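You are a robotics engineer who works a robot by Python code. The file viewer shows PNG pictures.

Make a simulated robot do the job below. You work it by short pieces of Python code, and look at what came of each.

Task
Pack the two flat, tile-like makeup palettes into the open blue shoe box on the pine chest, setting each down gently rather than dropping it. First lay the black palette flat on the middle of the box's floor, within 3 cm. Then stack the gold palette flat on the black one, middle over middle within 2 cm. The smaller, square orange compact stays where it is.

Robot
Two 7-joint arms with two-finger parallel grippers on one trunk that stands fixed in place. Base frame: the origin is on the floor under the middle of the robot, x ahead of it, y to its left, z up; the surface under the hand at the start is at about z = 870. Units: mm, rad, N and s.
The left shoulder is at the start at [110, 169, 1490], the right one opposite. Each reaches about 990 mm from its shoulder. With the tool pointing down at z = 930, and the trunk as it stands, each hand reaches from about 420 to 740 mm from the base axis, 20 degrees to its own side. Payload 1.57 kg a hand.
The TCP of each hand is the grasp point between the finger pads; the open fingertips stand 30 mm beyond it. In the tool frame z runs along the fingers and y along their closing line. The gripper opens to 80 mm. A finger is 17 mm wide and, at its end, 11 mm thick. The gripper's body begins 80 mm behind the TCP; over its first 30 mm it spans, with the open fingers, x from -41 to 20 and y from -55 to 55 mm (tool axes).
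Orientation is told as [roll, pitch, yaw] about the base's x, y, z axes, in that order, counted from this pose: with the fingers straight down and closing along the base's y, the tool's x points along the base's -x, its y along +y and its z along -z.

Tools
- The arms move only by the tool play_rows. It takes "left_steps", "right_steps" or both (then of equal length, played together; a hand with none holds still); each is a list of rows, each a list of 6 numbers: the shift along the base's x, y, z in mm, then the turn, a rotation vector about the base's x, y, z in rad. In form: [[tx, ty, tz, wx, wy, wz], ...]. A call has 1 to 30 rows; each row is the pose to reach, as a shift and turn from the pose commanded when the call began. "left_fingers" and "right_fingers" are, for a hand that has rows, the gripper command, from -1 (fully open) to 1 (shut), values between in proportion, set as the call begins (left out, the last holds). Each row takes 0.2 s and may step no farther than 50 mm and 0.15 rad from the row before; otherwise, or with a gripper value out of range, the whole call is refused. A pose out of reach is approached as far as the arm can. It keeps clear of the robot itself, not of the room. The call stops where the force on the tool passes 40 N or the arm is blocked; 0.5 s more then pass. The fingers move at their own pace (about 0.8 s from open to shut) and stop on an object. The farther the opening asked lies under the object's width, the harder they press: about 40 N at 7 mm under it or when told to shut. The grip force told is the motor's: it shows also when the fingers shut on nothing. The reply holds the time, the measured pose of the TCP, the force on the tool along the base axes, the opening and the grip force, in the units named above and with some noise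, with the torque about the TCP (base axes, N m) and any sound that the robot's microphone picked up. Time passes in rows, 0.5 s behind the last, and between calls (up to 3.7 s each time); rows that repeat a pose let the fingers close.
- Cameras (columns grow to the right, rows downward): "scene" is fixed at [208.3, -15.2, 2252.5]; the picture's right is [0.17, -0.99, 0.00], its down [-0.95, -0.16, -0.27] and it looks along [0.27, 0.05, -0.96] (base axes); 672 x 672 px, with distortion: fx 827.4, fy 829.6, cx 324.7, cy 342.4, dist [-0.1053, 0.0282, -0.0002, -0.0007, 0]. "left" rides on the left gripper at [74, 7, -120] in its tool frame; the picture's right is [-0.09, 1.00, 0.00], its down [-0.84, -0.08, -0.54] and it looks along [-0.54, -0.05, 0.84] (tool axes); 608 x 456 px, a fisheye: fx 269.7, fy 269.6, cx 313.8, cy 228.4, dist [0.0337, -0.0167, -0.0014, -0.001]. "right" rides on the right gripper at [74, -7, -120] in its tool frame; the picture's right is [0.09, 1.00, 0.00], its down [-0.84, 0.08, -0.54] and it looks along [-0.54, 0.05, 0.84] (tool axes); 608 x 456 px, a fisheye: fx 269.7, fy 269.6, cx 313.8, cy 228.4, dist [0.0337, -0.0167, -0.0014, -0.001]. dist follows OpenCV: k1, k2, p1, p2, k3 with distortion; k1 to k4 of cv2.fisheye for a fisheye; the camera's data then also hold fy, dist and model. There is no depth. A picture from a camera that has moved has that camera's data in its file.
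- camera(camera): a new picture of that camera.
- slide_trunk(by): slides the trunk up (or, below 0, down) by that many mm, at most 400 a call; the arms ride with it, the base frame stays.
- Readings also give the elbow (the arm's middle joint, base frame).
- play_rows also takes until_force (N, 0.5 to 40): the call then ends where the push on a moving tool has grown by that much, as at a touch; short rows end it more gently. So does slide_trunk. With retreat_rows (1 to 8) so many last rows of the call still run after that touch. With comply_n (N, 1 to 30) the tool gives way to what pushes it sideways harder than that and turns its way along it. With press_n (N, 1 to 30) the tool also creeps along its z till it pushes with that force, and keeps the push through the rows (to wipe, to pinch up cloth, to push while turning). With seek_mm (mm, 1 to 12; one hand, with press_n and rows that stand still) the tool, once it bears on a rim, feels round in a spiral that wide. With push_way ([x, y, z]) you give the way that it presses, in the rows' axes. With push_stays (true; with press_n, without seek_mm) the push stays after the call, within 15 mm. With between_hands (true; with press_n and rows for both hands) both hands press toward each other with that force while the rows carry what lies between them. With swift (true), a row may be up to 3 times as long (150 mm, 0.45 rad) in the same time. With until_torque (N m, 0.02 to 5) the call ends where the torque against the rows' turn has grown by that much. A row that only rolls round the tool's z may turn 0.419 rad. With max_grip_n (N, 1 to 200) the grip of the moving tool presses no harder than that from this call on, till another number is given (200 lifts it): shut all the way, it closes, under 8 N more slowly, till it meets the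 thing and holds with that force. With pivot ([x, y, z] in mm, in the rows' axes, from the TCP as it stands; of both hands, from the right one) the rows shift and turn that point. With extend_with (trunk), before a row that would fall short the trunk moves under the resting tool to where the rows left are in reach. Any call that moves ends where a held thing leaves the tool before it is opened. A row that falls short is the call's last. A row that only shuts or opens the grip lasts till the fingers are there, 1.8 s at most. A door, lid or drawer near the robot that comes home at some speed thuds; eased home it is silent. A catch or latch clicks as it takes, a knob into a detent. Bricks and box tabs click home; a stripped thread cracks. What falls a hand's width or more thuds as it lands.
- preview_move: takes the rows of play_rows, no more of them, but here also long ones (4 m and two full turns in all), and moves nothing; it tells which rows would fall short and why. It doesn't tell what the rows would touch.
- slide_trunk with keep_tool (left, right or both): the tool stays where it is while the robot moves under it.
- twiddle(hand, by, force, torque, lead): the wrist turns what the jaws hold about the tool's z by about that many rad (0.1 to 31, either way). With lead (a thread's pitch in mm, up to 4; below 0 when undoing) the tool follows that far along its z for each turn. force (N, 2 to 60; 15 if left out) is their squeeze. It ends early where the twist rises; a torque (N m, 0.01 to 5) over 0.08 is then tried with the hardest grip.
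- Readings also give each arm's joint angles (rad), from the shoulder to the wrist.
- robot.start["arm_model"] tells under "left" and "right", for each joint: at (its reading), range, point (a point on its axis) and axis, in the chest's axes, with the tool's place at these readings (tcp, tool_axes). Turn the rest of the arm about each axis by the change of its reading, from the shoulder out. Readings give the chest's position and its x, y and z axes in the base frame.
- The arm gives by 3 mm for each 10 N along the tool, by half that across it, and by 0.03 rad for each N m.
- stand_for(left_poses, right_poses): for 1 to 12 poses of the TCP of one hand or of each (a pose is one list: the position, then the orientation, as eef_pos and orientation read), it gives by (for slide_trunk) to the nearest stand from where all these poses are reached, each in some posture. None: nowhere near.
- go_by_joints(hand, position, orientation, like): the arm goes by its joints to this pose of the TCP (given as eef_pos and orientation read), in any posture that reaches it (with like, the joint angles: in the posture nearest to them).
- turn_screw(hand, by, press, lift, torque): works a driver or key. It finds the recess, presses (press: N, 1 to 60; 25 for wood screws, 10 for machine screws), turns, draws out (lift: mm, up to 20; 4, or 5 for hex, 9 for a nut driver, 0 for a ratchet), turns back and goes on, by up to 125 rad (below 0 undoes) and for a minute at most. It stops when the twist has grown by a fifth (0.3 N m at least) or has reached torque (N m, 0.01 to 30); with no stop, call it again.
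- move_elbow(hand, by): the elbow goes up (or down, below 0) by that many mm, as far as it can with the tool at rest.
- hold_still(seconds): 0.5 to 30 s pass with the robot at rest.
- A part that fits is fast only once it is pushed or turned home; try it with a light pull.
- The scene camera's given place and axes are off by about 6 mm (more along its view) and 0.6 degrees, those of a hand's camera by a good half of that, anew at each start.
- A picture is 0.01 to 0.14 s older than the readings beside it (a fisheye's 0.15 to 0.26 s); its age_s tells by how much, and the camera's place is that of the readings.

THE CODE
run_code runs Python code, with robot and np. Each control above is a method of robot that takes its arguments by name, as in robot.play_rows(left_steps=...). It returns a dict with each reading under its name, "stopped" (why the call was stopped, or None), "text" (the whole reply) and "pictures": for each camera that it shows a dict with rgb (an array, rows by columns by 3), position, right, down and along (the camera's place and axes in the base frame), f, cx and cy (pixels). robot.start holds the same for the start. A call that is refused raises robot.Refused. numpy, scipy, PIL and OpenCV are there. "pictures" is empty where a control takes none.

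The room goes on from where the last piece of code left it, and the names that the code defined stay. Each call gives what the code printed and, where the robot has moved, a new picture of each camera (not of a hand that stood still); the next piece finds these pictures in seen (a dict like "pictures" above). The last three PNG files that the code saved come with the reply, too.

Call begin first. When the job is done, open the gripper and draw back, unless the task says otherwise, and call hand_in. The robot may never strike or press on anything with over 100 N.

Request:
begin()

```text
The code runs in /workdir/runs/start0.
clock: 0.0
left_eef_pos: [651.9, 287.4, 1237.4]
left_orientation: [-0.002, 0.003, 0.001]
left_ft_force: [0.5, 0.0, 0.8]
left_torque: [-0.03, 0.01, -0.03]
left_width: 79.9
left_grip_force: 0.1
left_joint angles: [0.97, 0.646, -0.466, 0.077, 0.339, -0.693, 0.098]
left_elbow: [454.6, 306.2, 1457.3]
right_eef_pos: [668.1, -246.9, 1195.8]
right_orientation: [-0.001, 0.002, 0.0]
right_ft_force: [0.3, -0.2, 0.0]
right_torque: [0.02, -0.04, -0.02]
right_width: 80.0
right_grip_force: 0.1
right_joint angles: [0.887, 0.62, -0.478, 0.065, 0.255, -0.661, 0.155]
right_elbow: [472.3, -275.6, 1427.8]
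trunk travel left (down, up): [-803.0, 87.0]
chest position: [4.3, -0.3, 1404.2]
chest axes: [[1.0, -0.0002, -0.0034], [0.0002, 1.0, -0.0001], [0.0034, 0.0001, 1.0]]
at 0 s; pictures: scene, right, left
```

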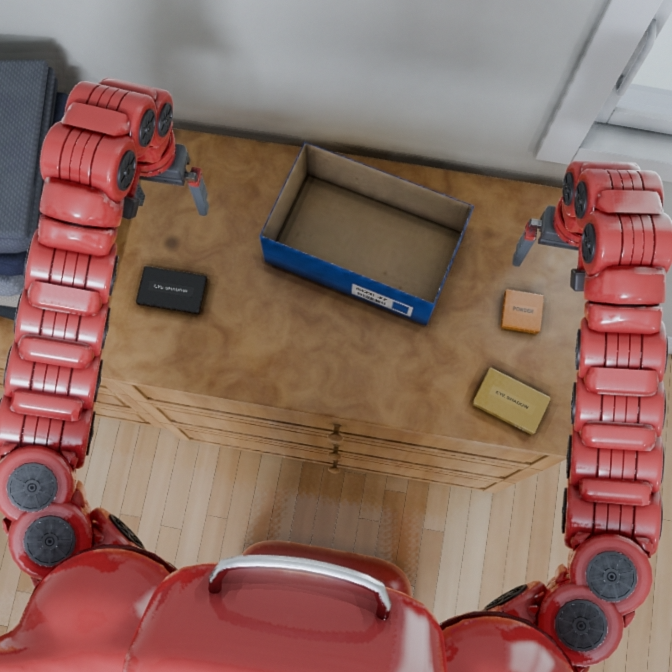

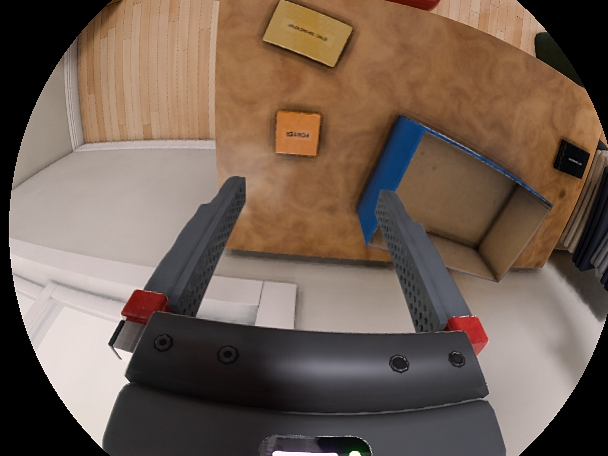

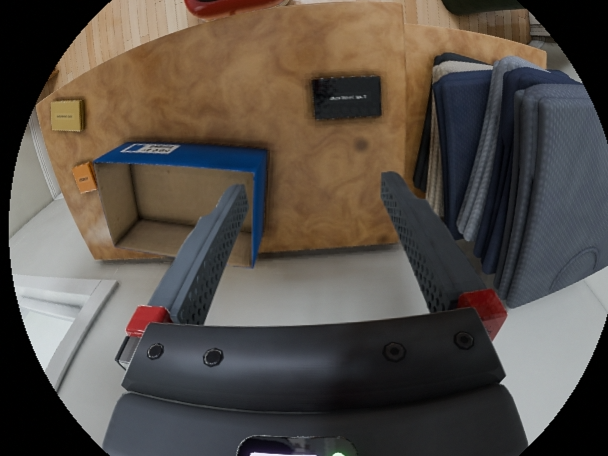

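```python
import cv2, json
from PIL import Image
print(robot.start.keys())
for k,p in robot.start['pictures'].items():
    print(k,{a:(b if a!='rgb' else b.shape) for a,b in p.items()})
print(robot.start['arm_model'])
sc=robot.start['pictures']['scene']['rgb']
Image.fromarray(sc).crop((100,120,580,460)).resize((1440,1020),Image.LANCZOS).save('sc.png')
```

```text
dict_keys(['stopped', 'text', 'clock', 'left_eef_pos', 'left_orientation', 'left_ft_force', 'left_torque', 'left_width', 'left_grip_force', 'left_joint angles', 'left_elbow', 'right_eef_pos', 'right_orientation', 'right_ft_force', 'right_torque', 'right_width', 'right_grip_force', 'right_joint angles', 'right_elbow', 'trunk travel left (down, up)', 'chest position', 'chest axes', 'pictures', 'arm_model'])
scene {'position': array([ 208.3,  -15.2, 2252.5]), 'right': array([ 0.1662, -0.9861,  0.    ]), 'down': array([-0.9485, -0.1599, -0.2733]), 'along': array([ 0.2695,  0.0454, -0.9619]), 'f': 827.4, 'cx': 324.7, 'cy': 342.4, 'fy': 829.6, 'dist': array([-0.1053,  0.0282, -0.0002, -0.0007,  0.    ]), 'model': 'radial', 'age_s': 0.045, 'rgb': (672, 672, 3)}
right {'position': array([ 594.7, -252.2, 1315.7]), 'right': array([-0.0895,  0.996 ,  0.    ]), 'down': array([0.8376, 0.0753, 0.5411]), 'along': array([ 0.5389,  0.0484, -0.8409]), 'f': 269.7, 'cx': 313.8, 'cy': 228.4, 'fy': 269.6, 'dist': array([ 0.0337, -0.0167, -0.0014, -0.001 ]), 'model': 'fisheye', 'age_s': 0.192, 'rgb': (456, 608, 3)}
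left {'position': array([ 579.5,  291.8, 1357.1]), 'right': array([ 0.0903,  0.9959, -0.0024]), 'down': array([ 0.838 , -0.0747,  0.5405]), 'along': array([ 0.538 , -0.0508, -0.8414]), 'f': 269.7, 'cx': 313.8, 'cy': 228.4, 'fy': 269.6, 'dist': array([ 0.0337, -0.0167, -0.0014, -0.001 ]), 'model': 'fisheye', 'age_s': 0.177, 'rgb': (456, 608, 3)}
{'left': {'at': [0.9697, 0.64647, -0.466, 0.07662, 0.3379, -0.6922, 0.09826], 'range': [[-2.46091, 2.46091], [-0.41888, 0.64577], [-0.62832, 0.62832], [-0.29671, 0.64577], [-2.86234, 2.86234], [-0.68068, 0.68068], [-3.00197, 3.00197]], 'point': [[105.0, 169.2, 85.9], [156.4, 243.5, -60.6], [235.1, 312.7, -21.1], [452.2, 305.9, 53.2], [502.1, 301.0, 81.4], [642.7, 287.2, 53.6], [643.0, 287.1, -6.4]], 'axis': [[-0.0034, -0.0001, 1.0], [2.4741, -1.6968, 0.0081], [-0.4139, -0.5946, 1.8642], [0.2761, -3.8191, -1.1568], [-0.8679, 0.0855, -0.4893], [-0.2937, -2.9856, -0.0005], [-0.0056, 0.0004, 1.0]], 'slides': [False, False, False, False, False, False, False], 'tcp': [643.9, 287.1, -161.4], 'tool_axes': [[-1.0, -0.0002, -0.0056], [-0.0002, 1.0, -0.0004], [0.0056, -0.0004, -1.0]]}, 'right': {'at': [0.88698, 0.61924, -0.47857, 0.0644, 0.25534, -0.66078, 0.15533], 'range': [[-2.46091, 2.46091], [-0.41888, 0.64577], [-0.62832, 0.62832], [-0.29671, 0.64577], [-2.86234, 2.86234], [-0.68068, 0.68068], [-3.00197, 3.00197]], 'point': [[105.0, -169.5, 85.9], [161.0, -237.6, -64.6], [247.3, -301.7, -33.5], [467.8, -276.6, 25.7], [519.8, -268.5, 49.1], [659.5, -246.7, 12.0], [659.8, -246.7, -48.0]], 'axis': [[0.0034, 0.0001, -1.0], [-2.3254, -1.8953, -0.008], [0.3641, -0.4386, -1.9171], [0.1924, -3.8867, 0.9257], [0.9032, 0.1412, 0.4052], [0.4628, -2.9641, 0.0014], [0.0055, 0.0004, -1.0]], 'slides': [False, False, False, False, False, False, False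], 'tcp': [660.7, -246.6, -203.0], 'tool_axes': [[-1.0, 0.0005, -0.0055], [0.0005, 1.0, 0.0004], [0.0055, 0.0004, -1.0]]}}
at 0 s; pictures: sc.png
```

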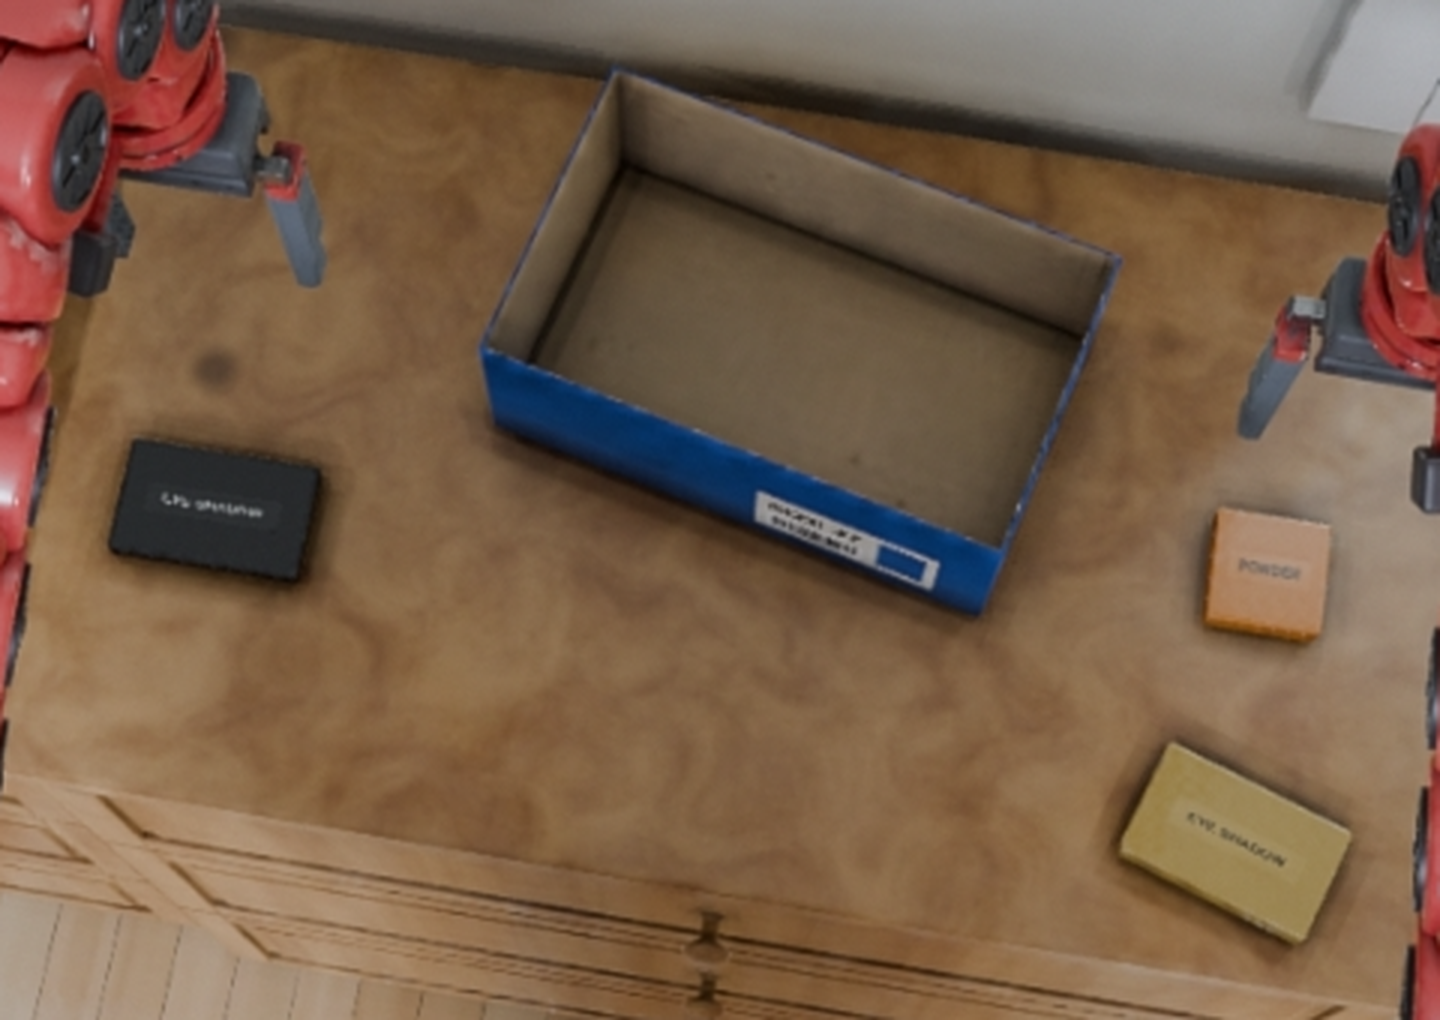

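```python
from scipy.spatial.transform import Rotation as Rot
from scipy.optimize import least_squares
def KD(p):
    return np.array([[p['f'],0,p['cx']],[0,p['fy'],p['cy']],[0,0,1.]]),np.array(p['dist'],float)
def Rm(p): return np.array([p['right'],p['down'],p['along']]).T
def ray(p,uv):
    K,D=KD(p); a=np.array(uv,float).reshape(-1,1,2)
    n=cv2.fisheye.undistortPoints(a,K,D) if p['model']=='fisheye' else cv2.undistortPoints(a,K,D)
    n=n.reshape(-1,2); d=np.c_[n,np.ones(len(n))]@Rm(p).T
    return d/np.linalg.norm(d,axis=1)[:,None]
def onz(p,uv,z):
    d=ray(p,uv); o=np.array(p['position']); return o+d*((z-o[2])/d[:,2])[:,None]
def proj(p,X):
    K,D=KD(p); X=(np.array(X,float).reshape(-1,3)-p['position'])@Rm(p)
    if p['model']=='fisheye':
        r=np.hypot(X[:,0],X[:,1]); th=np.arctan2(r,X[:,2]); td=th*(1+D[0]*th**2+D[1]*th**4+D[2]*th**6+D[3]*th**8)
        return np.c_[K[0,0]*td*X[:,0]/r+K[0,2],K[1,1]*td*X[:,1]/r+K[1,2]]
    return cv2.projectPoints(X,np.zeros(3),np.zeros(3),K,D)[0].reshape(-1,2)
def tri(obs):
    A=np.zeros((3,3));b=np.zeros(3)
    for p,uv in obs:
        d=ray(p,uv)[0];M=np.eye(3)-np.outer(d,d);A+=M;b+=M@p['position']
    X=np.linalg.solve(A,b)
    return X.round(1),[ (proj(p,X)[0]-uv).round(1) for p,uv in obs]
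def zoom(p,box,s,name):
    x0,y0,x1,y1=box
    Image.fromarray(p['rgb']).crop(box).resize(((x1-x0)*s,(y1-y0)*s),Image.BICUBIC).save(name)
P0=robot.start['pictures'];S,L,R=P0['scene'],P0['left'],P0['right']
def z3(u,v): return (100+(u+.5)/3-.5,120+(v+.5)/3-.5)
rim=[z3(614,69),z3(1123,259),z3(1002,552),z3(481,347)]
print('rim FL',tri([(S,rim[0]),(L,(253,267)),(R,(498,281))]))
print('rim NL',tri([(S,rim[3]),(L,(268,150)),(R,(552,205))]))
print('rim NR',tri([(S,rim[2]),(L,(94,162)),(R,(401,115))]))
blk=[z3(134,438),z3(320,465),z3(299,577),z3(110,549)]
gld=[z3(1172,742),z3(1351,829),z3(1301,937),z3(1119,847)]
print('blk',tri([(S,z3(213,506)),(L,(348,98)),(R,(574,159))]))
print('gld',tri([(S,z3(1236,840)),(L,(66,116)),(R,(308,33))]))
print('org',tri([(S,z3(1269,570)),(R,(297,134))]))
for n,c in (('blk',blk),('gld',gld)):
    X=onz(S,c,885);print(n,X.round(1),np.linalg.norm(X-np.roll(X,1,0),axis=1))
X=onz(S,rim,980);print(X.round(1),np.linalg.norm(X-np.roll(X,1,0),axis=1))
zoom(L,(40,40,420,290),4,'l.png');zoom(R,(240,0,608,300),4,'r.png')
```

```text
rim FL (array([899.5, 144.8, 986.4]), [array([-4.6,  3.9]), array([-1.7,  3.6]), array([-2.2,  0.3])])
rim NL (array([710.2, 197.9, 977.1]), [array([-11.6,   9.6]), array([-7.9, 19.3]), array([-0.5, -5.1])])
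rim NR (array([ 646.8, -126.6,  968.3]), [array([2.9, 9.8]), array([-0. ,  0.7]), array([ 4.4, 10.9])])
blk (array([631.1, 335.9, 896.2]), [array([-4.5,  4.3]), array([-4.1,  3.7]), array([0.2, 1.4])])
gld (array([ 536. , -270.8,  888.1]), [array([-5.5,  3.8]), array([-1.3,  2.8]), array([-3.3,  1.2])])
org (array([ 674.8, -265.9,  972.2]), [array([0.4, 0.6]), array([0.5, 0.6])])
blk [[677.5 388.4 885. ]
 [678.9 275.8 885. ]
 [609.3 273.6 885. ]
 [607.7 386.6 885. ]] [ 69.73052878 112.63414634  69.64394424 113.01814666]
gld [[ 595.5 -237.5  885. ]
 [ 561.9 -344.5  885. ]
 [ 495.8 -322.4  885. ]
 [ 530.  -214.8  885. ]] [ 69.35543979 112.14083452  69.72908387 112.98491732]
[[ 911.7  139.   980. ]
 [ 842.2 -164.1  980. ]
 [ 658.5 -118.8  980. ]
 [ 729.   181.7  980. ]] [187.60339723 310.93467323 189.1544189  308.64894137]
at 0 s; pictures: l.png, r.png
```

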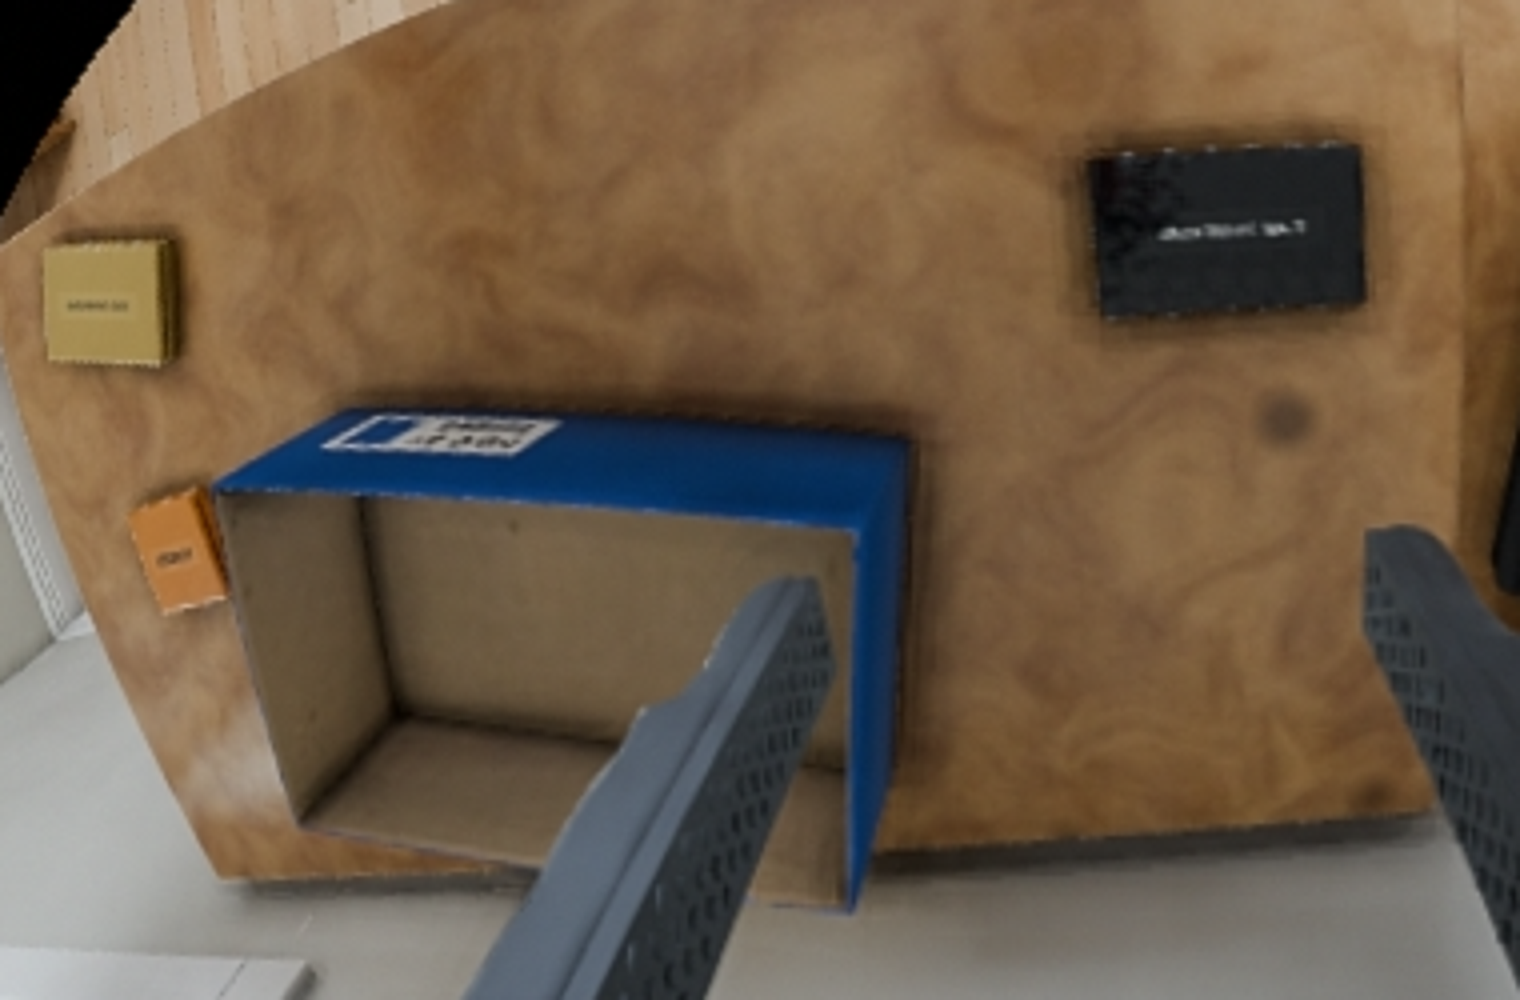

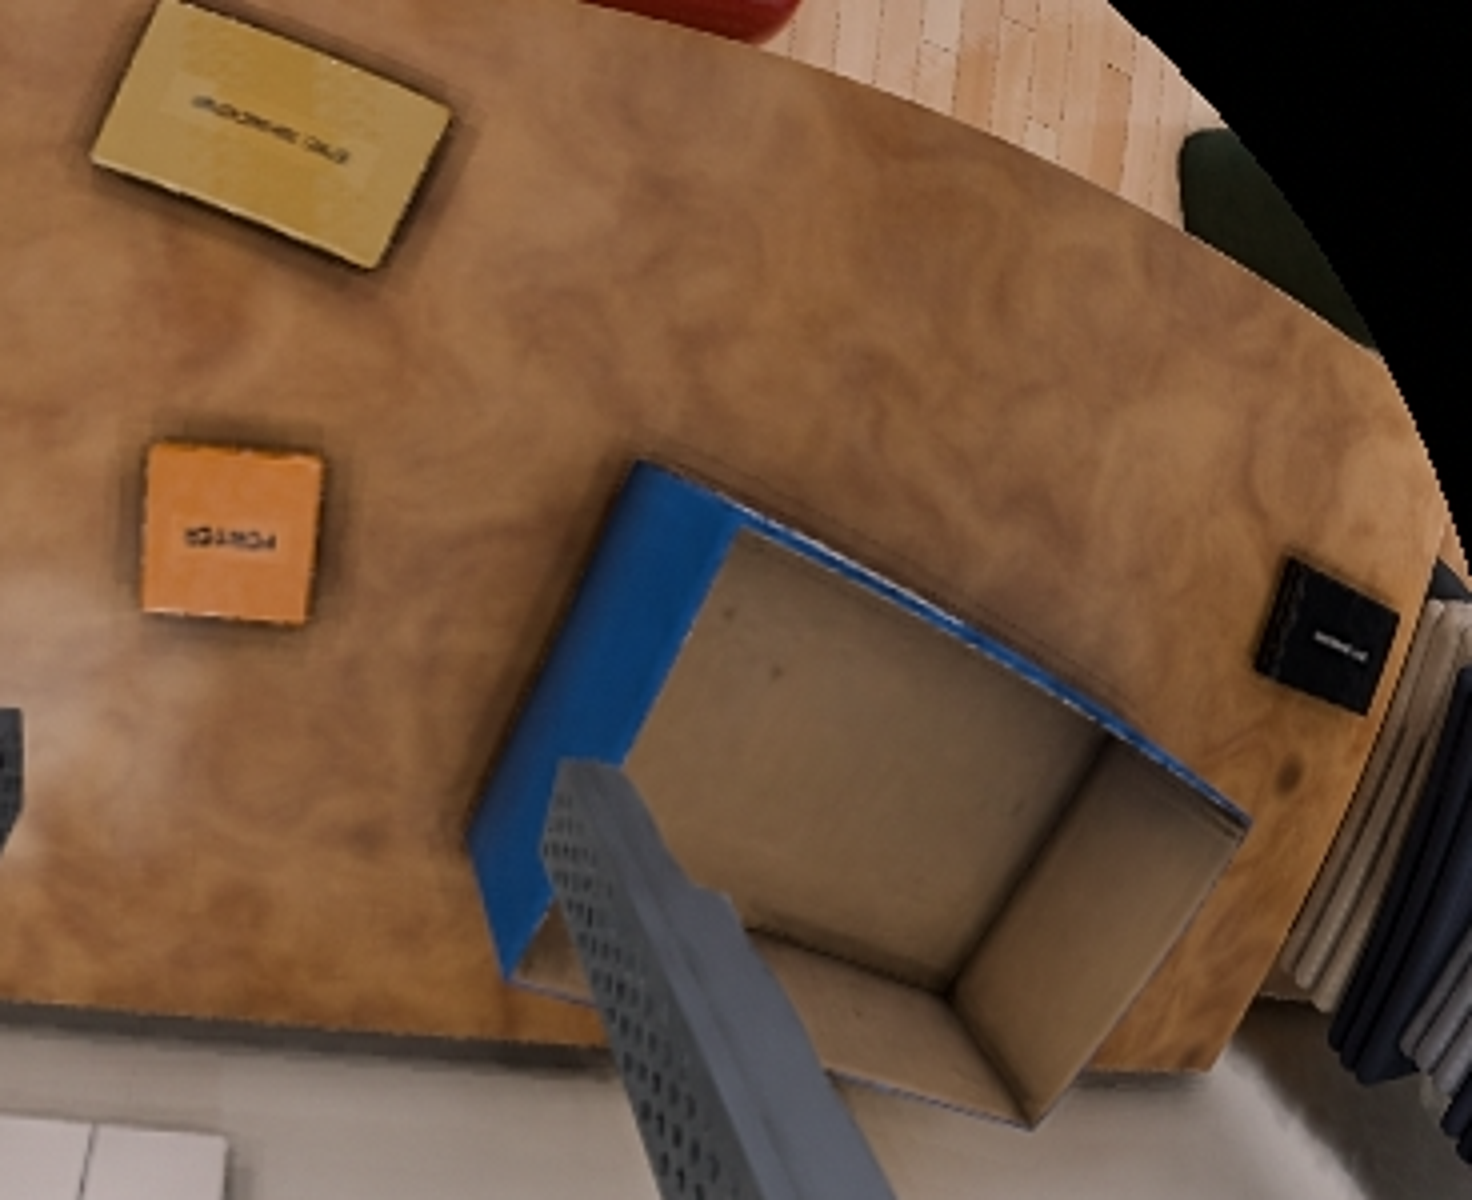

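```python
def zl(u,v): return (40+(u+.5)/4-.5,40+(v+.5)/4-.5)
def zr(u,v): return (240+(u+.5)/4-.5,(v+.5)/4-.5)
pts={'NR':(zl(216,488),zr(737,519),rim[2]),'NL':(zl(858,528),zr(1251,822),rim[3]),'FL':(zl(853,913),zr(1034,1131),rim[0]),'FR':(zl(298,828),zr(506,980),rim[1]),
'bNR':(zl(345,408),zr(640,461),z3(981,614)),
'gold':(zl(98,305),zr(271,130),z3(1236,840)),'blk':(zl(1232,231),zr(1340,648),z3(213,506)),'org':(zl(175,555),zr(231,539),z3(1269,570))}
for n,(a,b,c) in pts.items():
    X,e=tri([(L,a),(R,b)]);print(n,X,e,'scene res',(proj(S,X)[0]-c).round(1))
X=onz(L,[zl(1090,157),zl(1361,144),zl(1366,302),zl(1103,319)],888);print(X.round(1),np.linalg.norm(X-np.roll(X,1,0),axis=1),X.mean(0))
X=onz(R,[zr(165,-8),zr(453,109),zr(372,268),zr(91,159)],888);print(X.round(1),np.linalg.norm(X-np.roll(X,1,0),axis=1),X.mean(0))
```

```text
NR [ 642.9 -107.4  986.3] [array([0.2, 0.7]), array([ 0.2, -1. ])] scene res [-7.7  6.7]
NL [712.3 190.9 988.5] [array([0.2, 2.2]), array([ 0.3, -1.8])] scene res [-7.8  6.4]
FL [896.3 148.9 987.9] [array([0. , 1.9]), array([ 0.1, -1.7])] scene res [-7.4  4.7]
FR [ 825.5 -151.4  987.6] [array([0. , 0.6]), array([ 0.1, -0.9])] scene res [-7.8  5.8]
bNR [ 640.8 -107.4  877.3] [array([0.3, 1.3]), array([ 0.2, -1.7])] scene res [-8.3  6.7]
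gold [ 530.9 -267.2  890.4] [array([0.3, 0.6]), array([ 0. , -1.2])] scene res [-7.7  6.2]
blk [629.  342.9 893.3] [array([0.2, 2.7]), array([ 0.5, -1.9])] scene res [-8.4  5.3]
org [ 691.4 -269.4  889.6] [array([0.2, 0.9]), array([ 0.1, -1.4])] scene res [-7.6  6.7]
[[589.  287.1 888. ]
 [589.  399.9 888. ]
 [658.2 400.3 888. ]
 [659.1 286.2 888. ]] [ 70.1516157  112.8362916   69.15669258 114.10655143] [623.83944795 343.34397233 888.        ]
[[ 478.6 -310.3  888. ]
 [ 516.3 -202.2  888. ]
 [ 582.2 -225.3  888. ]
 [ 546.6 -332.4  888. ]] [ 71.42870923 114.52768855  69.90704285 112.85736046] [ 530.92470816 -267.55826769  888.        ]
at 0 s; pictures: none, as the robot has not moved
```

```python
d=np.radians
for yl in (-90,90):
    lp=[[624,343,905,0,0,d(yl)],[624,343,1080,0,0,d(yl)],[769,20,1080,0,0,d(yl-13.2)],[769,20,905,0,0,d(yl-13.2)]]
    print('L',yl,robot.stand_for(left_poses=lp)['text'])
for yr in (-90,90):
    rp=[[531,-267,905,0,0,d(yr-18.6)],[531,-267,1080,0,0,d(yr-18.6)],[769,20,1080,0,0,d(yr-13.2)],[769,20,920,0,0,d(yr-13.2)]]
    print('R',yr,robot.stand_for(right_poses=rp)['text'])
print(robot.preview_move(left_steps=[[-28,56,-200,0,0,d(-90)],[-28,56,-332,0,0,d(-90)],[-28,56,-160,0,0,d(-90)],[117,-267,-160,0,0,d(-103)],[117,-267,-332,0,0,d(-103)]])['text'])
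```

```text
L -90 by: None
L 90 by: None
R -90 by: None
R 90 by: None
left hand would fall short: row 4, 5 (row 4: the arm can't take that pose from this posture; short by 100.0 mm and 0.052 rad; no clear posture reaches the last pose from here; it does with the tool turned by [-0.122, -0.506, 0.0] rad about the base axes; with extend_with the robot looks for a place from which the rows are in reach)
at 0 s; pictures: scene
```

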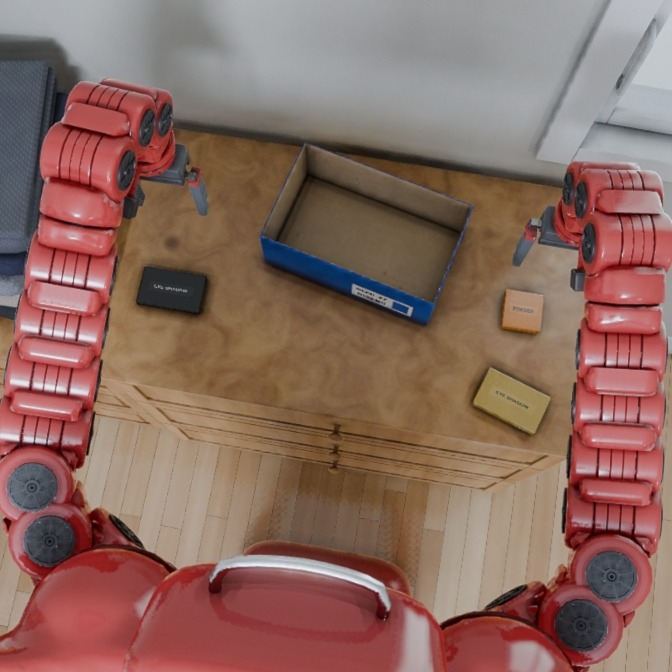

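```python
def ori(Rw): return Rw.as_euler('xyz').tolist()
def mk(yaw,lean=0,axis=(0,1,0)):
    a=np.array(axis,float);a/=np.linalg.norm(a)
    return Rot.from_rotvec(-d(lean)*a)*Rot.from_euler('z',d(yaw))
for h,yaw in (('left',-103.2),('right',76.8)):
  for x,y in ((769,20),(750,20),(730,20),(710,20),(750,40),(750,0)):
    out=[]
    for lean in (0,5,10,15,20,30):
        r=robot.stand_for(**{h+'_poses':[[x,y,905]+ori(mk(yaw,lean,(0.228,0.974,0)))]})
        out.append(r['by'])
    print(h,x,y,out)
```

```text
left 769 20 [None, None, None, -300.0, -300.0, -200.0]
left 750 20 [None, None, -300.0, -300.0, -200.0, -200.0]
left 730 20 [None, -200.0, -300.0, -200.0, -200.0, -100.0]
left 710 20 [-200.0, -300.0, -200.0, -200.0, -100.0, -100.0]
left 750 40 [None, None, -300.0, -300.0, -200.0, -100.0]
left 750 0 [None, None, -200.0, -300.0, -200.0, -200.0]
right 769 20 [None, None, None, None, -300.0, -300.0]
right 750 20 [None, None, None, -300.0, -300.0, -200.0]
right 730 20 [None, None, -300.0, -300.0, -200.0, -200.0]
right 710 20 [None, -300.0, -200.0, -200.0, -200.0, -100.0]
right 750 40 [None, None, None, -200.0, -300.0, -200.0]
right 750 0 [None, None, None, -300.0, -300.0, -200.0]
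at 0 s; pictures: scene
```

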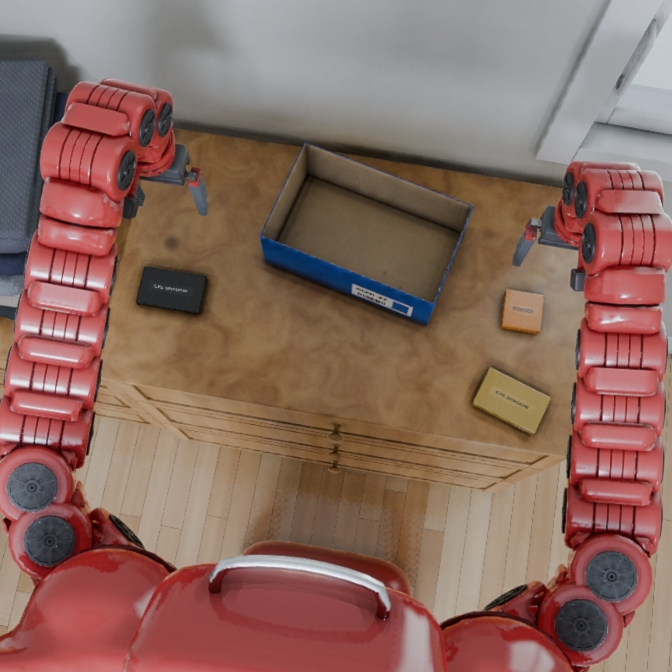

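```python
AM=robot.start['arm_model']
def fk(h,q,full=False):
    m=AM[h];Rr=np.eye(3);t=np.zeros(3);ps=[]
    for i in range(7):
        p=np.array(m['point'][i]);ps.append(Rr@p+t)
        Ri=Rot.from_rotvec(np.array(m['axis'][i])*(q[i]-m['at'][i])).as_matrix()
        t=t+Rr@(p-Ri@p);Rr=Rr@Ri
    T=Rr@np.array(m['tcp'])+t;A=Rr@np.array(m['tool_axes']).T
    return (T,A,np.array(ps)) if full else (T,A)
T0=np.diag([-1.,1,-1])
C0=np.array(robot.start['chest position']);CA=np.array(robot.start['chest axes']).T
def ik(h,pos,Rw,dz,q0=None):
    m=AM[h];lo,hi=np.array(m['range']).T
    q0=np.clip(np.array(m['at'] if q0 is None else q0),lo+1e-3,hi-1e-3)
    p=CA.T@(np.array(pos)-C0-[0,0,dz]);A=CA.T@Rw.as_matrix()@T0
    def f(q):
        T,B=fk(h,q);return np.r_[T-p,300*Rot.from_matrix(B@A.T).as_rotvec(),0.05*(q-q0)]
    s=least_squares(f,q0,bounds=(lo,hi));return s.x,np.linalg.norm(s.fun[:6])
def lean_ori(phi,lean,flip):
    # fingers lean toward horizontal direction phi (deg); flip: camera on the far side
    return Rot.from_euler('z',d(phi))*Rot.from_euler('y',-d(lean))*Rot.from_euler('z',np.pi if flip else 0)
def tcp_for(c,phi,lean,e,ztip):
    u=np.array([np.cos(d(phi)),np.sin(d(phi)),0]);zt=u*np.sin(d(lean))+np.array([0,0,-np.cos(d(lean))])
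    return np.array([c[0],c[1],ztip])-e*u-30*zt
for h,phi,zt in (('left',-13.2,883),('right',-13.2,899),('right',0,899),('right',16,899)):
  for lean,e in ((0,35),(5,30),(8,25),(10,20),(10,30),(12,20),(15,10),(15,20),(18,20)):
    p=tcp_for((769,20),phi,lean,e,zt);Rw=lean_ori(phi,lean,False)
    res=[round(ik(h,p,Rw,dz)[1],1) for dz in (-100,-150,-200,-250,-300)]
    sf=robot.stand_for(**{h+'_poses':[list(p)+ori(Rw)]})['by']
    sf2=robot.stand_for(**{h+'_poses':[list(p)+ori(lean_ori(phi,lean,True))]})['by']
    print(h,phi,lean,e,p.round(0),res,sf,sf2)
```

```text
left -13.2 0 35 [735.  28. 913.] [np.float64(26.0), np.float64(19.3), np.float64(16.3), np.float64(17.5), np.float64(24.0)] None None
left -13.2 5 30 [737.  27. 913.] [np.float64(13.2), np.float64(6.2), np.float64(3.0), np.float64(3.7), np.float64(9.1)] -200.0 None
left -13.2 8 25 [741.  27. 913.] [np.float64(7.2), np.float64(0.0), np.float64(0.0), np.float64(0.0), np.float64(2.1)] -300.0 None
left -13.2 10 20 [744.  26. 913.] [np.float64(4.7), np.float64(0.0), np.float64(0.0), np.float64(0.0), np.float64(0.0)] -300.0 -200.0
left -13.2 10 30 [735.  28. 913.] [np.float64(0.0), np.float64(0.0), np.float64(0.0), np.float64(0.0), np.float64(0.0)] -300.0 -300.0
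left -13.2 12 20 [743.  26. 912.] [np.float64(0.0), np.float64(0.0), np.float64(0.0), np.float64(0.0), np.float64(0.0)] -300.0 -300.0
left -13.2 15 10 [752.  24. 912.] [np.float64(0.0), np.float64(0.0), np.float64(0.0), np.float64(0.0), np.float64(0.0)] -300.0 -300.0
left -13.2 15 20 [742.  26. 912.] [np.float64(0.0), np.float64(0.0), np.float64(0.0), np.float64(0.0), np.float64(0.0)] -200.0 -200.0
left -13.2 18 20 [741.  27. 912.] [np.float64(0.0), np.float64(0.0), np.float64(0.0), np.float64(0.0), np.float64(0.0)] -200.0 -200.0
right -13.2 0 35 [735.  28. 929.] [np.float64(34.0), np.float64(28.9), np.float64(27.4), np.float64(29.9), np.float64(37.3)] None None
right -13.2 5 30 [737.  27. 929.] [np.float64(23.1), np.float64(17.7), np.float64(16.1), np.float64(18.2), np.float64(24.7)] None None
right -13.2 8 25 [741.  27. 929.] [np.float64(18.1), np.float64(12.5), np.float64(10.7), np.float64(12.7), np.float64(18.7)] None None
right -13.2 10 20 [744.  26. 929.] [np.float64(16.0), np.float64(10.3), np.float64(8.4), np.float64(10.3), np.float64(16.0)] None None
right -13.2 10 30 [735.  28. 929.] [np.float64(9.1), np.float64(3.4), np.float64(1.5), np.float64(3.5), np.float64(9.3)] -200.0 -200.0
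right -13.2 12 20 [743.  26. 928.] [np.float64(10.5), np.float64(4.7), np.float64(2.7), np.float64(4.5), np.float64(10.0)] -200.0 -200.0
right -13.2 15 10 [752.  24. 928.] [np.float64(9.4), np.float64(3.3), np.float64(1.1), np.float64(2.7), np.float64(8.0)] -200.0 -200.0
right -13.2 15 20 [742.  26. 928.] [np.float64(2.6), np.float64(0.0), np.float64(0.0), np.float64(0.0), np.float64(1.3)] -300.0 -300.0
right -13.2 18 20 [741.  27. 928.] [np.float64(0.0), np.float64(0.0), np.float64(0.0), np.float64(0.0), np.float64(0.0)] -300.0 -300.0
right 0 0 35 [734.  20. 929.] [np.float64(31.4), np.float64(26.2), np.float64(24.8), np.float64(27.4), np.float64(34.9)] None None
right 0 5 30 [736.  20. 929.] [np.float64(19.1), np.float64(13.7), np.float64(12.1), np.float64(14.2), np.float64(20.8)] None None
right 0 8 25 [740.  20. 929.] [np.float64(13.4), np.float64(7.8), np.float64(6.1), np.float64(8.1), np.float64(14.1)] None None
right 0 10 20 [744.  20. 929.] [np.float64(11.0), np.float64(5.3), np.float64(3.4), np.float64(5.4), np.float64(11.1)] -200.0 -200.0
right 0 10 30 [734.  20. 929.] [np.float64(3.2), np.float64(0.0), np.float64(0.0), np.float64(0.0), np.float64(3.6)] -300.0 -300.0
right 0 12 20 [743.  20. 928.] [np.float64(4.7), np.float64(0.0), np.float64(0.0), np.float64(0.0), np.float64(4.4)] -300.0 -300.0
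right 0 15 10 [751.  20. 928.] [np.float64(3.4), np.float64(0.0), np.float64(0.0), np.float64(0.0), np.float64(2.1)] -300.0 -300.0
right 0 15 20 [741.  20. 928.] [np.float64(0.0), np.float64(0.0), np.float64(0.0), np.float64(0.0), np.float64(0.0)] -300.0 -300.0
right 0 18 20 [740.  20. 928.] [np.float64(0.0), np.float64(0.0), np.float64(0.0), np.float64(0.0), np.float64(0.0)] -200.0 -200.0
right 16 0 35 [735.  10. 929.] [np.float64(30.3), np.float64(25.1), np.float64(23.6), np.float64(26.3), np.float64(33.8)] None None
right 16 5 30 [738.  11. 929.] [np.float64(17.3), np.float64(11.9), np.float64(10.3), np.float64(12.4), np.float64(19.1)] None None
right 16 8 25 [741.  12. 929.] [np.float64(11.3), np.float64(5.7), np.float64(4.0), np.float64(6.1), np.float64(12.1)] -200.0 None
right 16 10 20 [745.  13. 929.] [np.float64(8.7), np.float64(3.0), np.float64(1.2), np.float64(3.2), np.float64(8.9)] -200.0 None
right 16 10 30 [735.  10. 929.] [np.float64(0.6), np.float64(0.0), np.float64(0.0), np.float64(0.0), np.float64(1.0)] -300.0 -200.0
right 16 12 20 [744.  13. 928.] [np.float64(2.1), np.float64(0.0), np.float64(0.0), np.float64(0.0), np.float64(1.9)] -300.0 -200.0
right 16 15 10 [752.  15. 928.] [np.float64(0.6), np.float64(0.0), np.float64(0.0), np.float64(0.0), np.float64(0.0)] -300.0 -200.0
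right 16 15 20 [742.  12. 928.] [np.float64(0.0), np.float64(0.0), np.float64(0.0), np.float64(0.0), np.float64(0.0)] -200.0 -200.0
right 16 18 20 [741.  12. 928.] [np.float64(0.0), np.float64(0.0), np.float64(0.0), np.float64(0.0), np.float64(0.0)] -200.0 -200.0
at 0 s; pictures: scene
```

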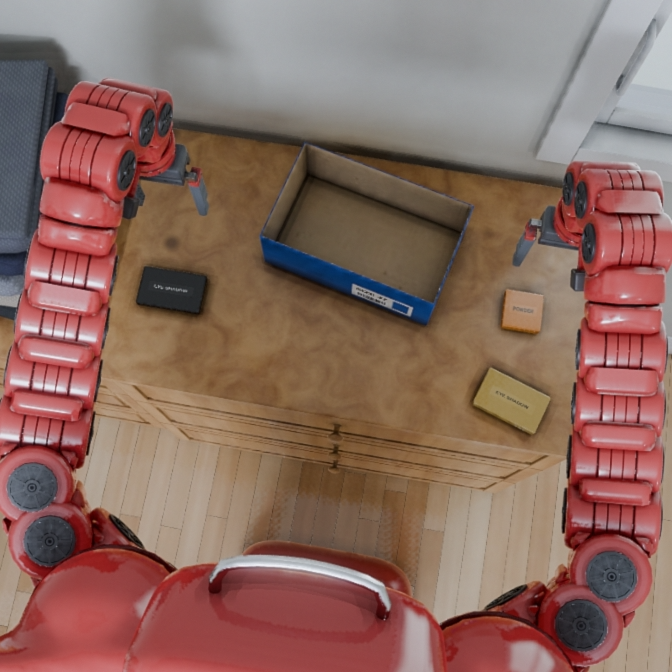

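```python
last=dict(robot.start)
def upd(r):
    for k,v in r.items():
        if k not in('pictures',): last[k]=v
    return r
def pose(h): return np.array(last[h+'_eef_pos'],float),Rot.from_euler('xyz',last[h+'_orientation'])
def rows_to(h,wps,step=25,ang=0.09):
    p0,R0=pose(h);rows=[];pa,Ra=p0,R0
    for pb,Rb in wps:
        pb=np.array(pb,float);Rb=Ra if Rb is None else Rb
        w=(Rb*Ra.inv()).as_rotvec()
        n=max(1,int(np.ceil(max(np.linalg.norm(pb-pa)/step,np.linalg.norm(w)/ang))))
        for i in range(1,n+1):
            s=i/n;rows.append(list(pa+(pb-pa)*s-p0)+list((Rot.from_rotvec(w*s)*Ra*R0.inv()).as_rotvec()))
        pa,Ra=pb,Rb
    return [[float(x) for x in r] for r in rows]
def show(h,r):
    print('stopped:',r['stopped']);
    print({k[len(h)+1:]:np.round(r[k],3).tolist() for k in r if k.startswith(h+'_')}, 'chest',r.get('chest position'))
    for l in r['text'].split('\n'):
        if not l.startswith(('left_','right_','chest','trunk','clock')): print('  >',l)
def go(h,wps,step=25,ang=0.09,fingers=None,hold=0,**kw):
    rows=rows_to(h,wps,step,ang);rows+= [rows[-1]]*hold
    a={h+'_steps':rows}
    if fingers is not None:a[h+'_fingers']=fingers
    r=upd(robot.play_rows(**a,**kw));show(h,r);return r
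def prev(h,wps,step=50,ang=0.15):
    print(robot.preview_move(**{h+'_steps':rows_to(h,wps,step,ang)})['text'])
np.set_printoptions(precision=3,suppress=True,linewidth=150)
for dz in (-120,-170):
  print('dz',dz)
  for h,c,phi0,phi1,lean,zt in (('left',(624,343),90,-13.2,10,883),('right',(531,-267),-108.8,-13.2,15,899),('right',(531,-267),71.2,-13.2,15,899)):
    q=None
    for cc,ph,z in ((c,phi0,1000),(c,phi0,880),(c,phi0,1020),(((c[0]+769)/2,(c[1]+20)/2),(phi0+phi1)/2,1020),((769,20),phi1,1020),((769,20),phi1,zt)):
        q,e=ik(h,tcp_for(cc,ph,lean,22,z),lean_ori(ph,lean,False),dz,q);print(h,cc,round(ph),z,q,round(e,1))
```

```text
dz -120
left (624, 343) 90 1000 [ 1.021  0.646 -0.564 -0.023  0.157 -0.552  1.662] 0.0
left (624, 343) 90 880 [ 0.889  0.523 -0.505 -0.058 -0.178 -0.455  1.732] 0.0
left (624, 343) 90 1020 [ 1.137  0.617 -0.628  0.058  0.097 -0.636  1.708] 0.0
left (696.5, 181.5) 38 1020 [ 0.837  0.587 -0.607  0.08   0.029 -0.623  1.06 ] 0.0
left (769, 20) -13 1020 [ 0.145  0.526 -0.241  0.138 -0.016 -0.652  0.1  ] 0.0
left (769, 20) -13 883 [-0.038  0.434 -0.11   0.146 -0.061 -0.572  0.   ] 0.0
right (531, -267) -109 1000 [ 0.939  0.646 -0.628 -0.024  0.17  -0.616  2.19 ] 55.0
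right (531, -267) -109 880 [ 0.817  0.609 -0.628 -0.172  0.054 -0.38   2.279] 0.0
right (531, -267) -109 1020 [ 0.969  0.646 -0.628  0.016  0.184 -0.668  2.192] 59.4
right (650.0, -123.5) -61 1020 [ 0.685  0.646 -0.628  0.029  0.097 -0.612  1.636] 9.8
right (769, 20) -13 1020 [ 0.005  0.537 -0.245  0.115 -0.158 -0.621  0.655] 0.0
right (769, 20) -13 899 [-0.102  0.451 -0.173  0.126 -0.234 -0.553  0.618] 0.0
right (531, -267) 71 1000 [ 1.418  0.646 -0.628 -0.026  0.657 -0.549 -1.421] 57.5
right (531, -267) 71 880 [ 1.311  0.612 -0.628 -0.184  0.636 -0.316 -1.686] 0.0
right (531, -267) 71 1020 [ 1.442  0.646 -0.628  0.015  0.671 -0.598 -1.34 ] 60.9
right (650.0, -123.5) 29 1020 [ 0.979  0.646 -0.628  0.034  0.441 -0.54  -0.157] 40.7
right (769, 20) -13 1020 [ 0.01   0.532 -0.249  0.124 -0.167 -0.629  0.652] 0.0
right (769, 20) -13 899 [-0.101  0.45  -0.174  0.128 -0.236 -0.555  0.616] 0.0
dz -170
left (624, 343) 90 1000 [ 1.134  0.646 -0.608  0.067  0.184 -0.659  1.701] 0.0
left (624, 343) 90 880 [ 1.009  0.56  -0.58  -0.023 -0.073 -0.517  1.721] 0.0
left (624, 343) 90 1020 [ 1.123  0.646 -0.593  0.083  0.187 -0.681  1.695] 6.1
left (696.5, 181.5) 38 1020 [ 0.828  0.62  -0.577  0.108  0.132 -0.674  1.057] 0.0
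left (769, 20) -13 1020 [ 0.031  0.561 -0.15   0.135  0.029 -0.681  0.056] 0.0
left (769, 20) -13 883 [ 0.009  0.427 -0.154  0.223 -0.106 -0.669 -0.004] 0.0
right (531, -267) -109 1000 [ 0.985  0.646 -0.628  0.031  0.186 -0.681  2.188] 67.3
right (531, -267) -109 880 [ 0.842  0.646 -0.628 -0.144  0.157 -0.44   2.205] 20.6
right (531, -267) -109 1020 [ 0.992  0.646 -0.628  0.037  0.185 -0.681  2.183] 77.8
right (650.0, -123.5) -61 1020 [ 0.721  0.646 -0.628  0.087  0.105 -0.681  1.626] 15.3
right (769, 20) -13 1020 [-0.109  0.562 -0.158  0.13  -0.135 -0.662  0.588] 0.0
right (769, 20) -13 899 [-0.12   0.441 -0.168  0.212 -0.263 -0.654  0.54 ] 0.0
right (531, -267) 71 1000 [ 1.478  0.646 -0.628  0.078  0.716 -0.667 -1.208] 60.1
right (531, -267) 71 880 [ 1.337  0.646 -0.628 -0.155  0.702 -0.381 -1.668] 24.2
right (531, -267) 71 1020 [ 1.496  0.646 -0.628  0.098  0.748 -0.681 -1.165] 57.3
right (650.0, -123.5) 29 1020 [ 1.027  0.646 -0.628  0.119  0.478 -0.643 -0.048] 37.3
right (769, 20) -13 1020 [-0.107  0.56  -0.159  0.134 -0.137 -0.666  0.586] 0.0
right (769, 20) -13 899 [-0.12   0.441 -0.169  0.212 -0.263 -0.654  0.541] 0.0
at 0 s; pictures: none, as the robot has not moved
```

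```python
Rb=lean_ori(90,10,False)
p=tcp_for((624,343),90,10,22,1000);print(p)
prev('left',[(p,Rb)])
r=go('left',[(p,Rb)],step=20,ang=0.08,hold=2)
```

```text
[ 624.     315.791 1029.544]
left hand would fall short: row 6, 7, 8, 9, 10, 11 (row 6: joint 3, 6 at its end (1 is at the shoulder); short by 17.0 mm and 0.122 rad; another posture of the arm reaches the last pose; with extend_with the robot looks for a place from which the rows are in reach)
stopped: None
{'eef_pos': [639.2, 301.8, 1140.8], 'orientation': [0.039, -0.074, 0.728], 'ft_force': [0.1, 0.4, 0.1], 'torque': [-0.02, 0.02, 0.02], 'width': 79.9, 'grip_force': 0.2, 'joint angles': [1.155, 0.511, -0.639, 0.131, -0.133, -0.686, 0.785], 'elbow': [433.6, 293.5, 1354.2]} chest [4.4, 0.2, 1398.2]
  > left hand out of reach, approached as far as the arm can: row 10 (row 10: joint 3, 6 at its end (1 is at the shoulder); short by 7.0 mm and 0.052 rad)
  > left joints allow a turn about the tool's z of: [3.84, -2.094]
at 3 s; pictures: scene, left
```

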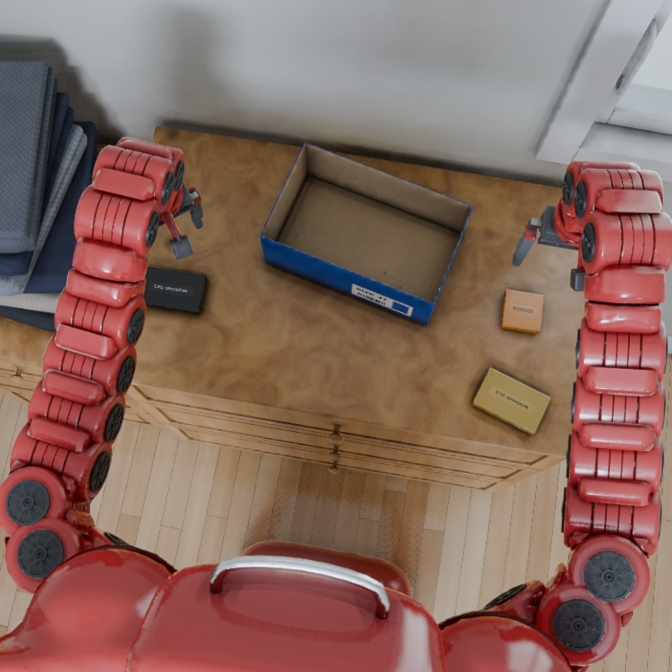

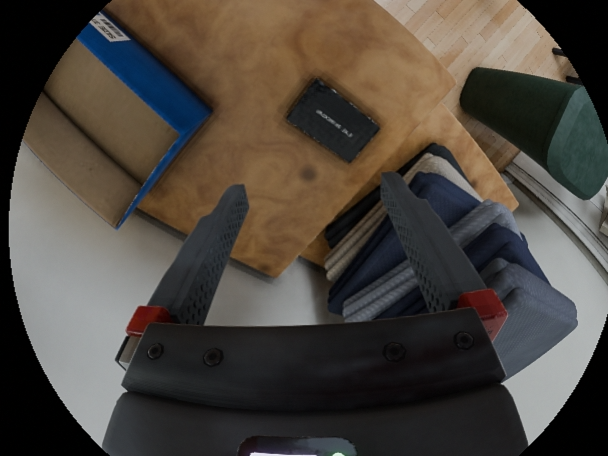

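```python
Lv=[P0['left'],seen['left']]
print(ik('left',p,Rb,-6,last['left_joint angles']))
r=upd(robot.move_elbow(hand='left',by=40));show('left',r)
prev('left',[(p,Rb)])
```

```text
(array([ 0.908,  0.272, -0.628,  0.254, -1.049, -0.681,  1.192]), np.float64(3.337212883838186))
stopped: None
{'eef_pos': [639.3, 301.8, 1140.8], 'orientation': [0.039, -0.074, 0.728], 'ft_force': [0.5, -0.3, 1.4], 'torque': [-0.01, -0.01, -0.01], 'width': 79.9, 'grip_force': 0.1, 'joint angles': [1.157, 0.511, -0.639, 0.131, -0.133, -0.686, 0.785], 'elbow': [433.6, 293.5, 1354.2]} chest [4.4, 0.2, 1398.2]
  > left hand out of reach, approached as far as the arm can: row 1
left hand would fall short: row 1, 2, 3, 4, 5, 6 (row 1: joint 3, 6 at its end (1 is at the shoulder); short by 12.0 mm and 0.087 rad; another posture of the arm reaches the last pose; with extend_with the robot looks for a place from which the rows are in reach)
at 3 s; pictures: scene
```

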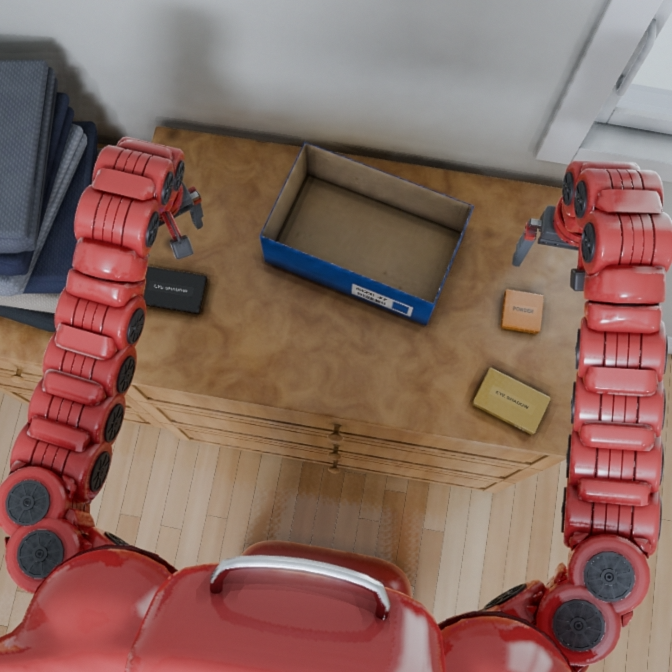

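```python
def ikm(h,pos,Rw,dz,q0=None):
    m=AM[h];lo,hi=np.array(m['range']).T;mid=(lo+hi)/2;half=(hi-lo)/2
    q0=np.clip(np.array(m['at'] if q0 is None else q0),lo+1e-3,hi-1e-3)
    p=CA.T@(np.array(pos)-C0-[0,0,dz]);A=CA.T@Rw.as_matrix()@T0
    def f(q):
        T,B=fk(h,q);return np.r_[T-p,300*Rot.from_matrix(B@A.T).as_rotvec(),1.0*((q-mid)/half)**4]
    s=least_squares(f,q0,bounds=(lo,hi));return s.x,np.linalg.norm(s.fun[:6])
print(fk('left',last['left_joint angles'])[0]@CA.T+last['chest position'])
for z in (1000,880):
    q,e=ikm('left',tcp_for((624,343),90,10,22,z),Rb,-6);print(q,e)
qh,e=ikm('left',p,Rb,-6)
q0=np.array(last['left_joint angles'])
for s in np.linspace(0,1,6):
    T,A,ps=fk('left',q0+(qh-q0)*s,True);print(T@CA.T+last['chest position'],ps[3]@CA.T+last['chest position'])
```

```text
[ 638.115  320.467 1143.515]
[ 0.722  0.553 -0.39  -0.109 -0.119 -0.404  1.67 ] 0.0033836009583953592
[ 0.528  0.434 -0.233 -0.061 -0.331 -0.365  1.648] 0.00041246836486463957
[ 638.115  320.467 1143.515] [ 440.166  314.394 1356.72 ]
[ 647.104  322.078 1113.263] [ 454.839  307.009 1360.917]
[ 649.756  323.164 1086.119] [ 468.431  298.35  1366.174]
[ 646.474  323.041 1062.813] [ 480.797  288.496 1372.413]
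[ 637.743  320.982 1043.85 ] [ 491.797  277.552 1379.537]
[ 624.109  316.291 1029.538] [ 501.3    265.646 1387.428]
at 3 s; pictures: none, as the robot has not moved
```

```python
print(r['text'])
T,A,ps=fk('left',last['left_joint angles'],True)
CA1=np.array(last['chest axes']).T
print(CA1@T+last['chest position'],Rot.from_matrix(CA1@A@T0).as_euler('xyz'),ps@CA1.T+last['chest position'])
```

```text
clock: 3.1
left_eef_pos: [639.3, 301.8, 1140.8]
left_orientation: [0.039, -0.074, 0.728]
left_ft_force: [0.5, -0.3, 1.4]
left_torque: [-0.01, -0.01, -0.01]
left_width: 79.9
left_grip_force: 0.1
left_joint angles: [1.157, 0.511, -0.639, 0.131, -0.133, -0.686, 0.785]
left_elbow: [433.6, 293.5, 1354.2]
left hand out of reach, approached as far as the arm can: row 1
right_eef_pos: [667.9, -246.7, 1196.1]
right_orientation: [-0.001, 0.002, 0.0]
right_ft_force: [0.0, -0.4, -0.6]
right_torque: [0.0, 0.01, 0.03]
right_width: 80.0
right_grip_force: 0.1
right_joint angles: [0.881, 0.63, -0.473, 0.058, 0.283, -0.658, 0.154]
right_elbow: [474.0, -274.7, 1429.8]
trunk travel left (down, up): [-797.0, 93.0]
chest position: [4.4, 0.2, 1398.2]
chest axes: [[1.0, 0.0, -0.0032], [0.0, 1.0, -0.0001], [0.0032, 0.0001, 1.0]]
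[ 638.102  320.594 1143.642] [ 0.037 -0.076  0.727] [[ 109.675  169.409 1483.747]
 [ 145.883  251.873 1337.072]
 [ 213.357  341.163 1332.928]
 [ 440.111  314.481 1356.807]
 [ 489.957  309.485 1385.087]
 [ 631.236  303.837 1357.882]
 [ 633.133  308.439 1298.088]]
at 3 s; pictures: none, as the robot has not moved
```

```python
ph=tcp_for((624,343),90,10,22,1020)
try:
    r=upd(robot.go_by_joints(hand='left',position=ph.tolist(),orientation=ori(Rb),like=qh.tolist()));show('left',r)
except robot.Refused as e: print('refused',e)
```

```text
stopped: None
{'eef_pos': [626.1, 315.7, 1049.3], 'orientation': [0.004, -0.173, 1.573], 'ft_force': [-0.5, 0.4, 0.1], 'torque': [-0.01, -0.02, 0.01], 'width': 79.9, 'grip_force': 0.1, 'joint angles': [0.958, 0.323, -0.616, 0.215, -0.859, -0.688, 1.311], 'elbow': [437.1, 229.4, 1255.3]} chest [4.5, -0.1, 1398.7]
at 5 s; pictures: scene, left
```

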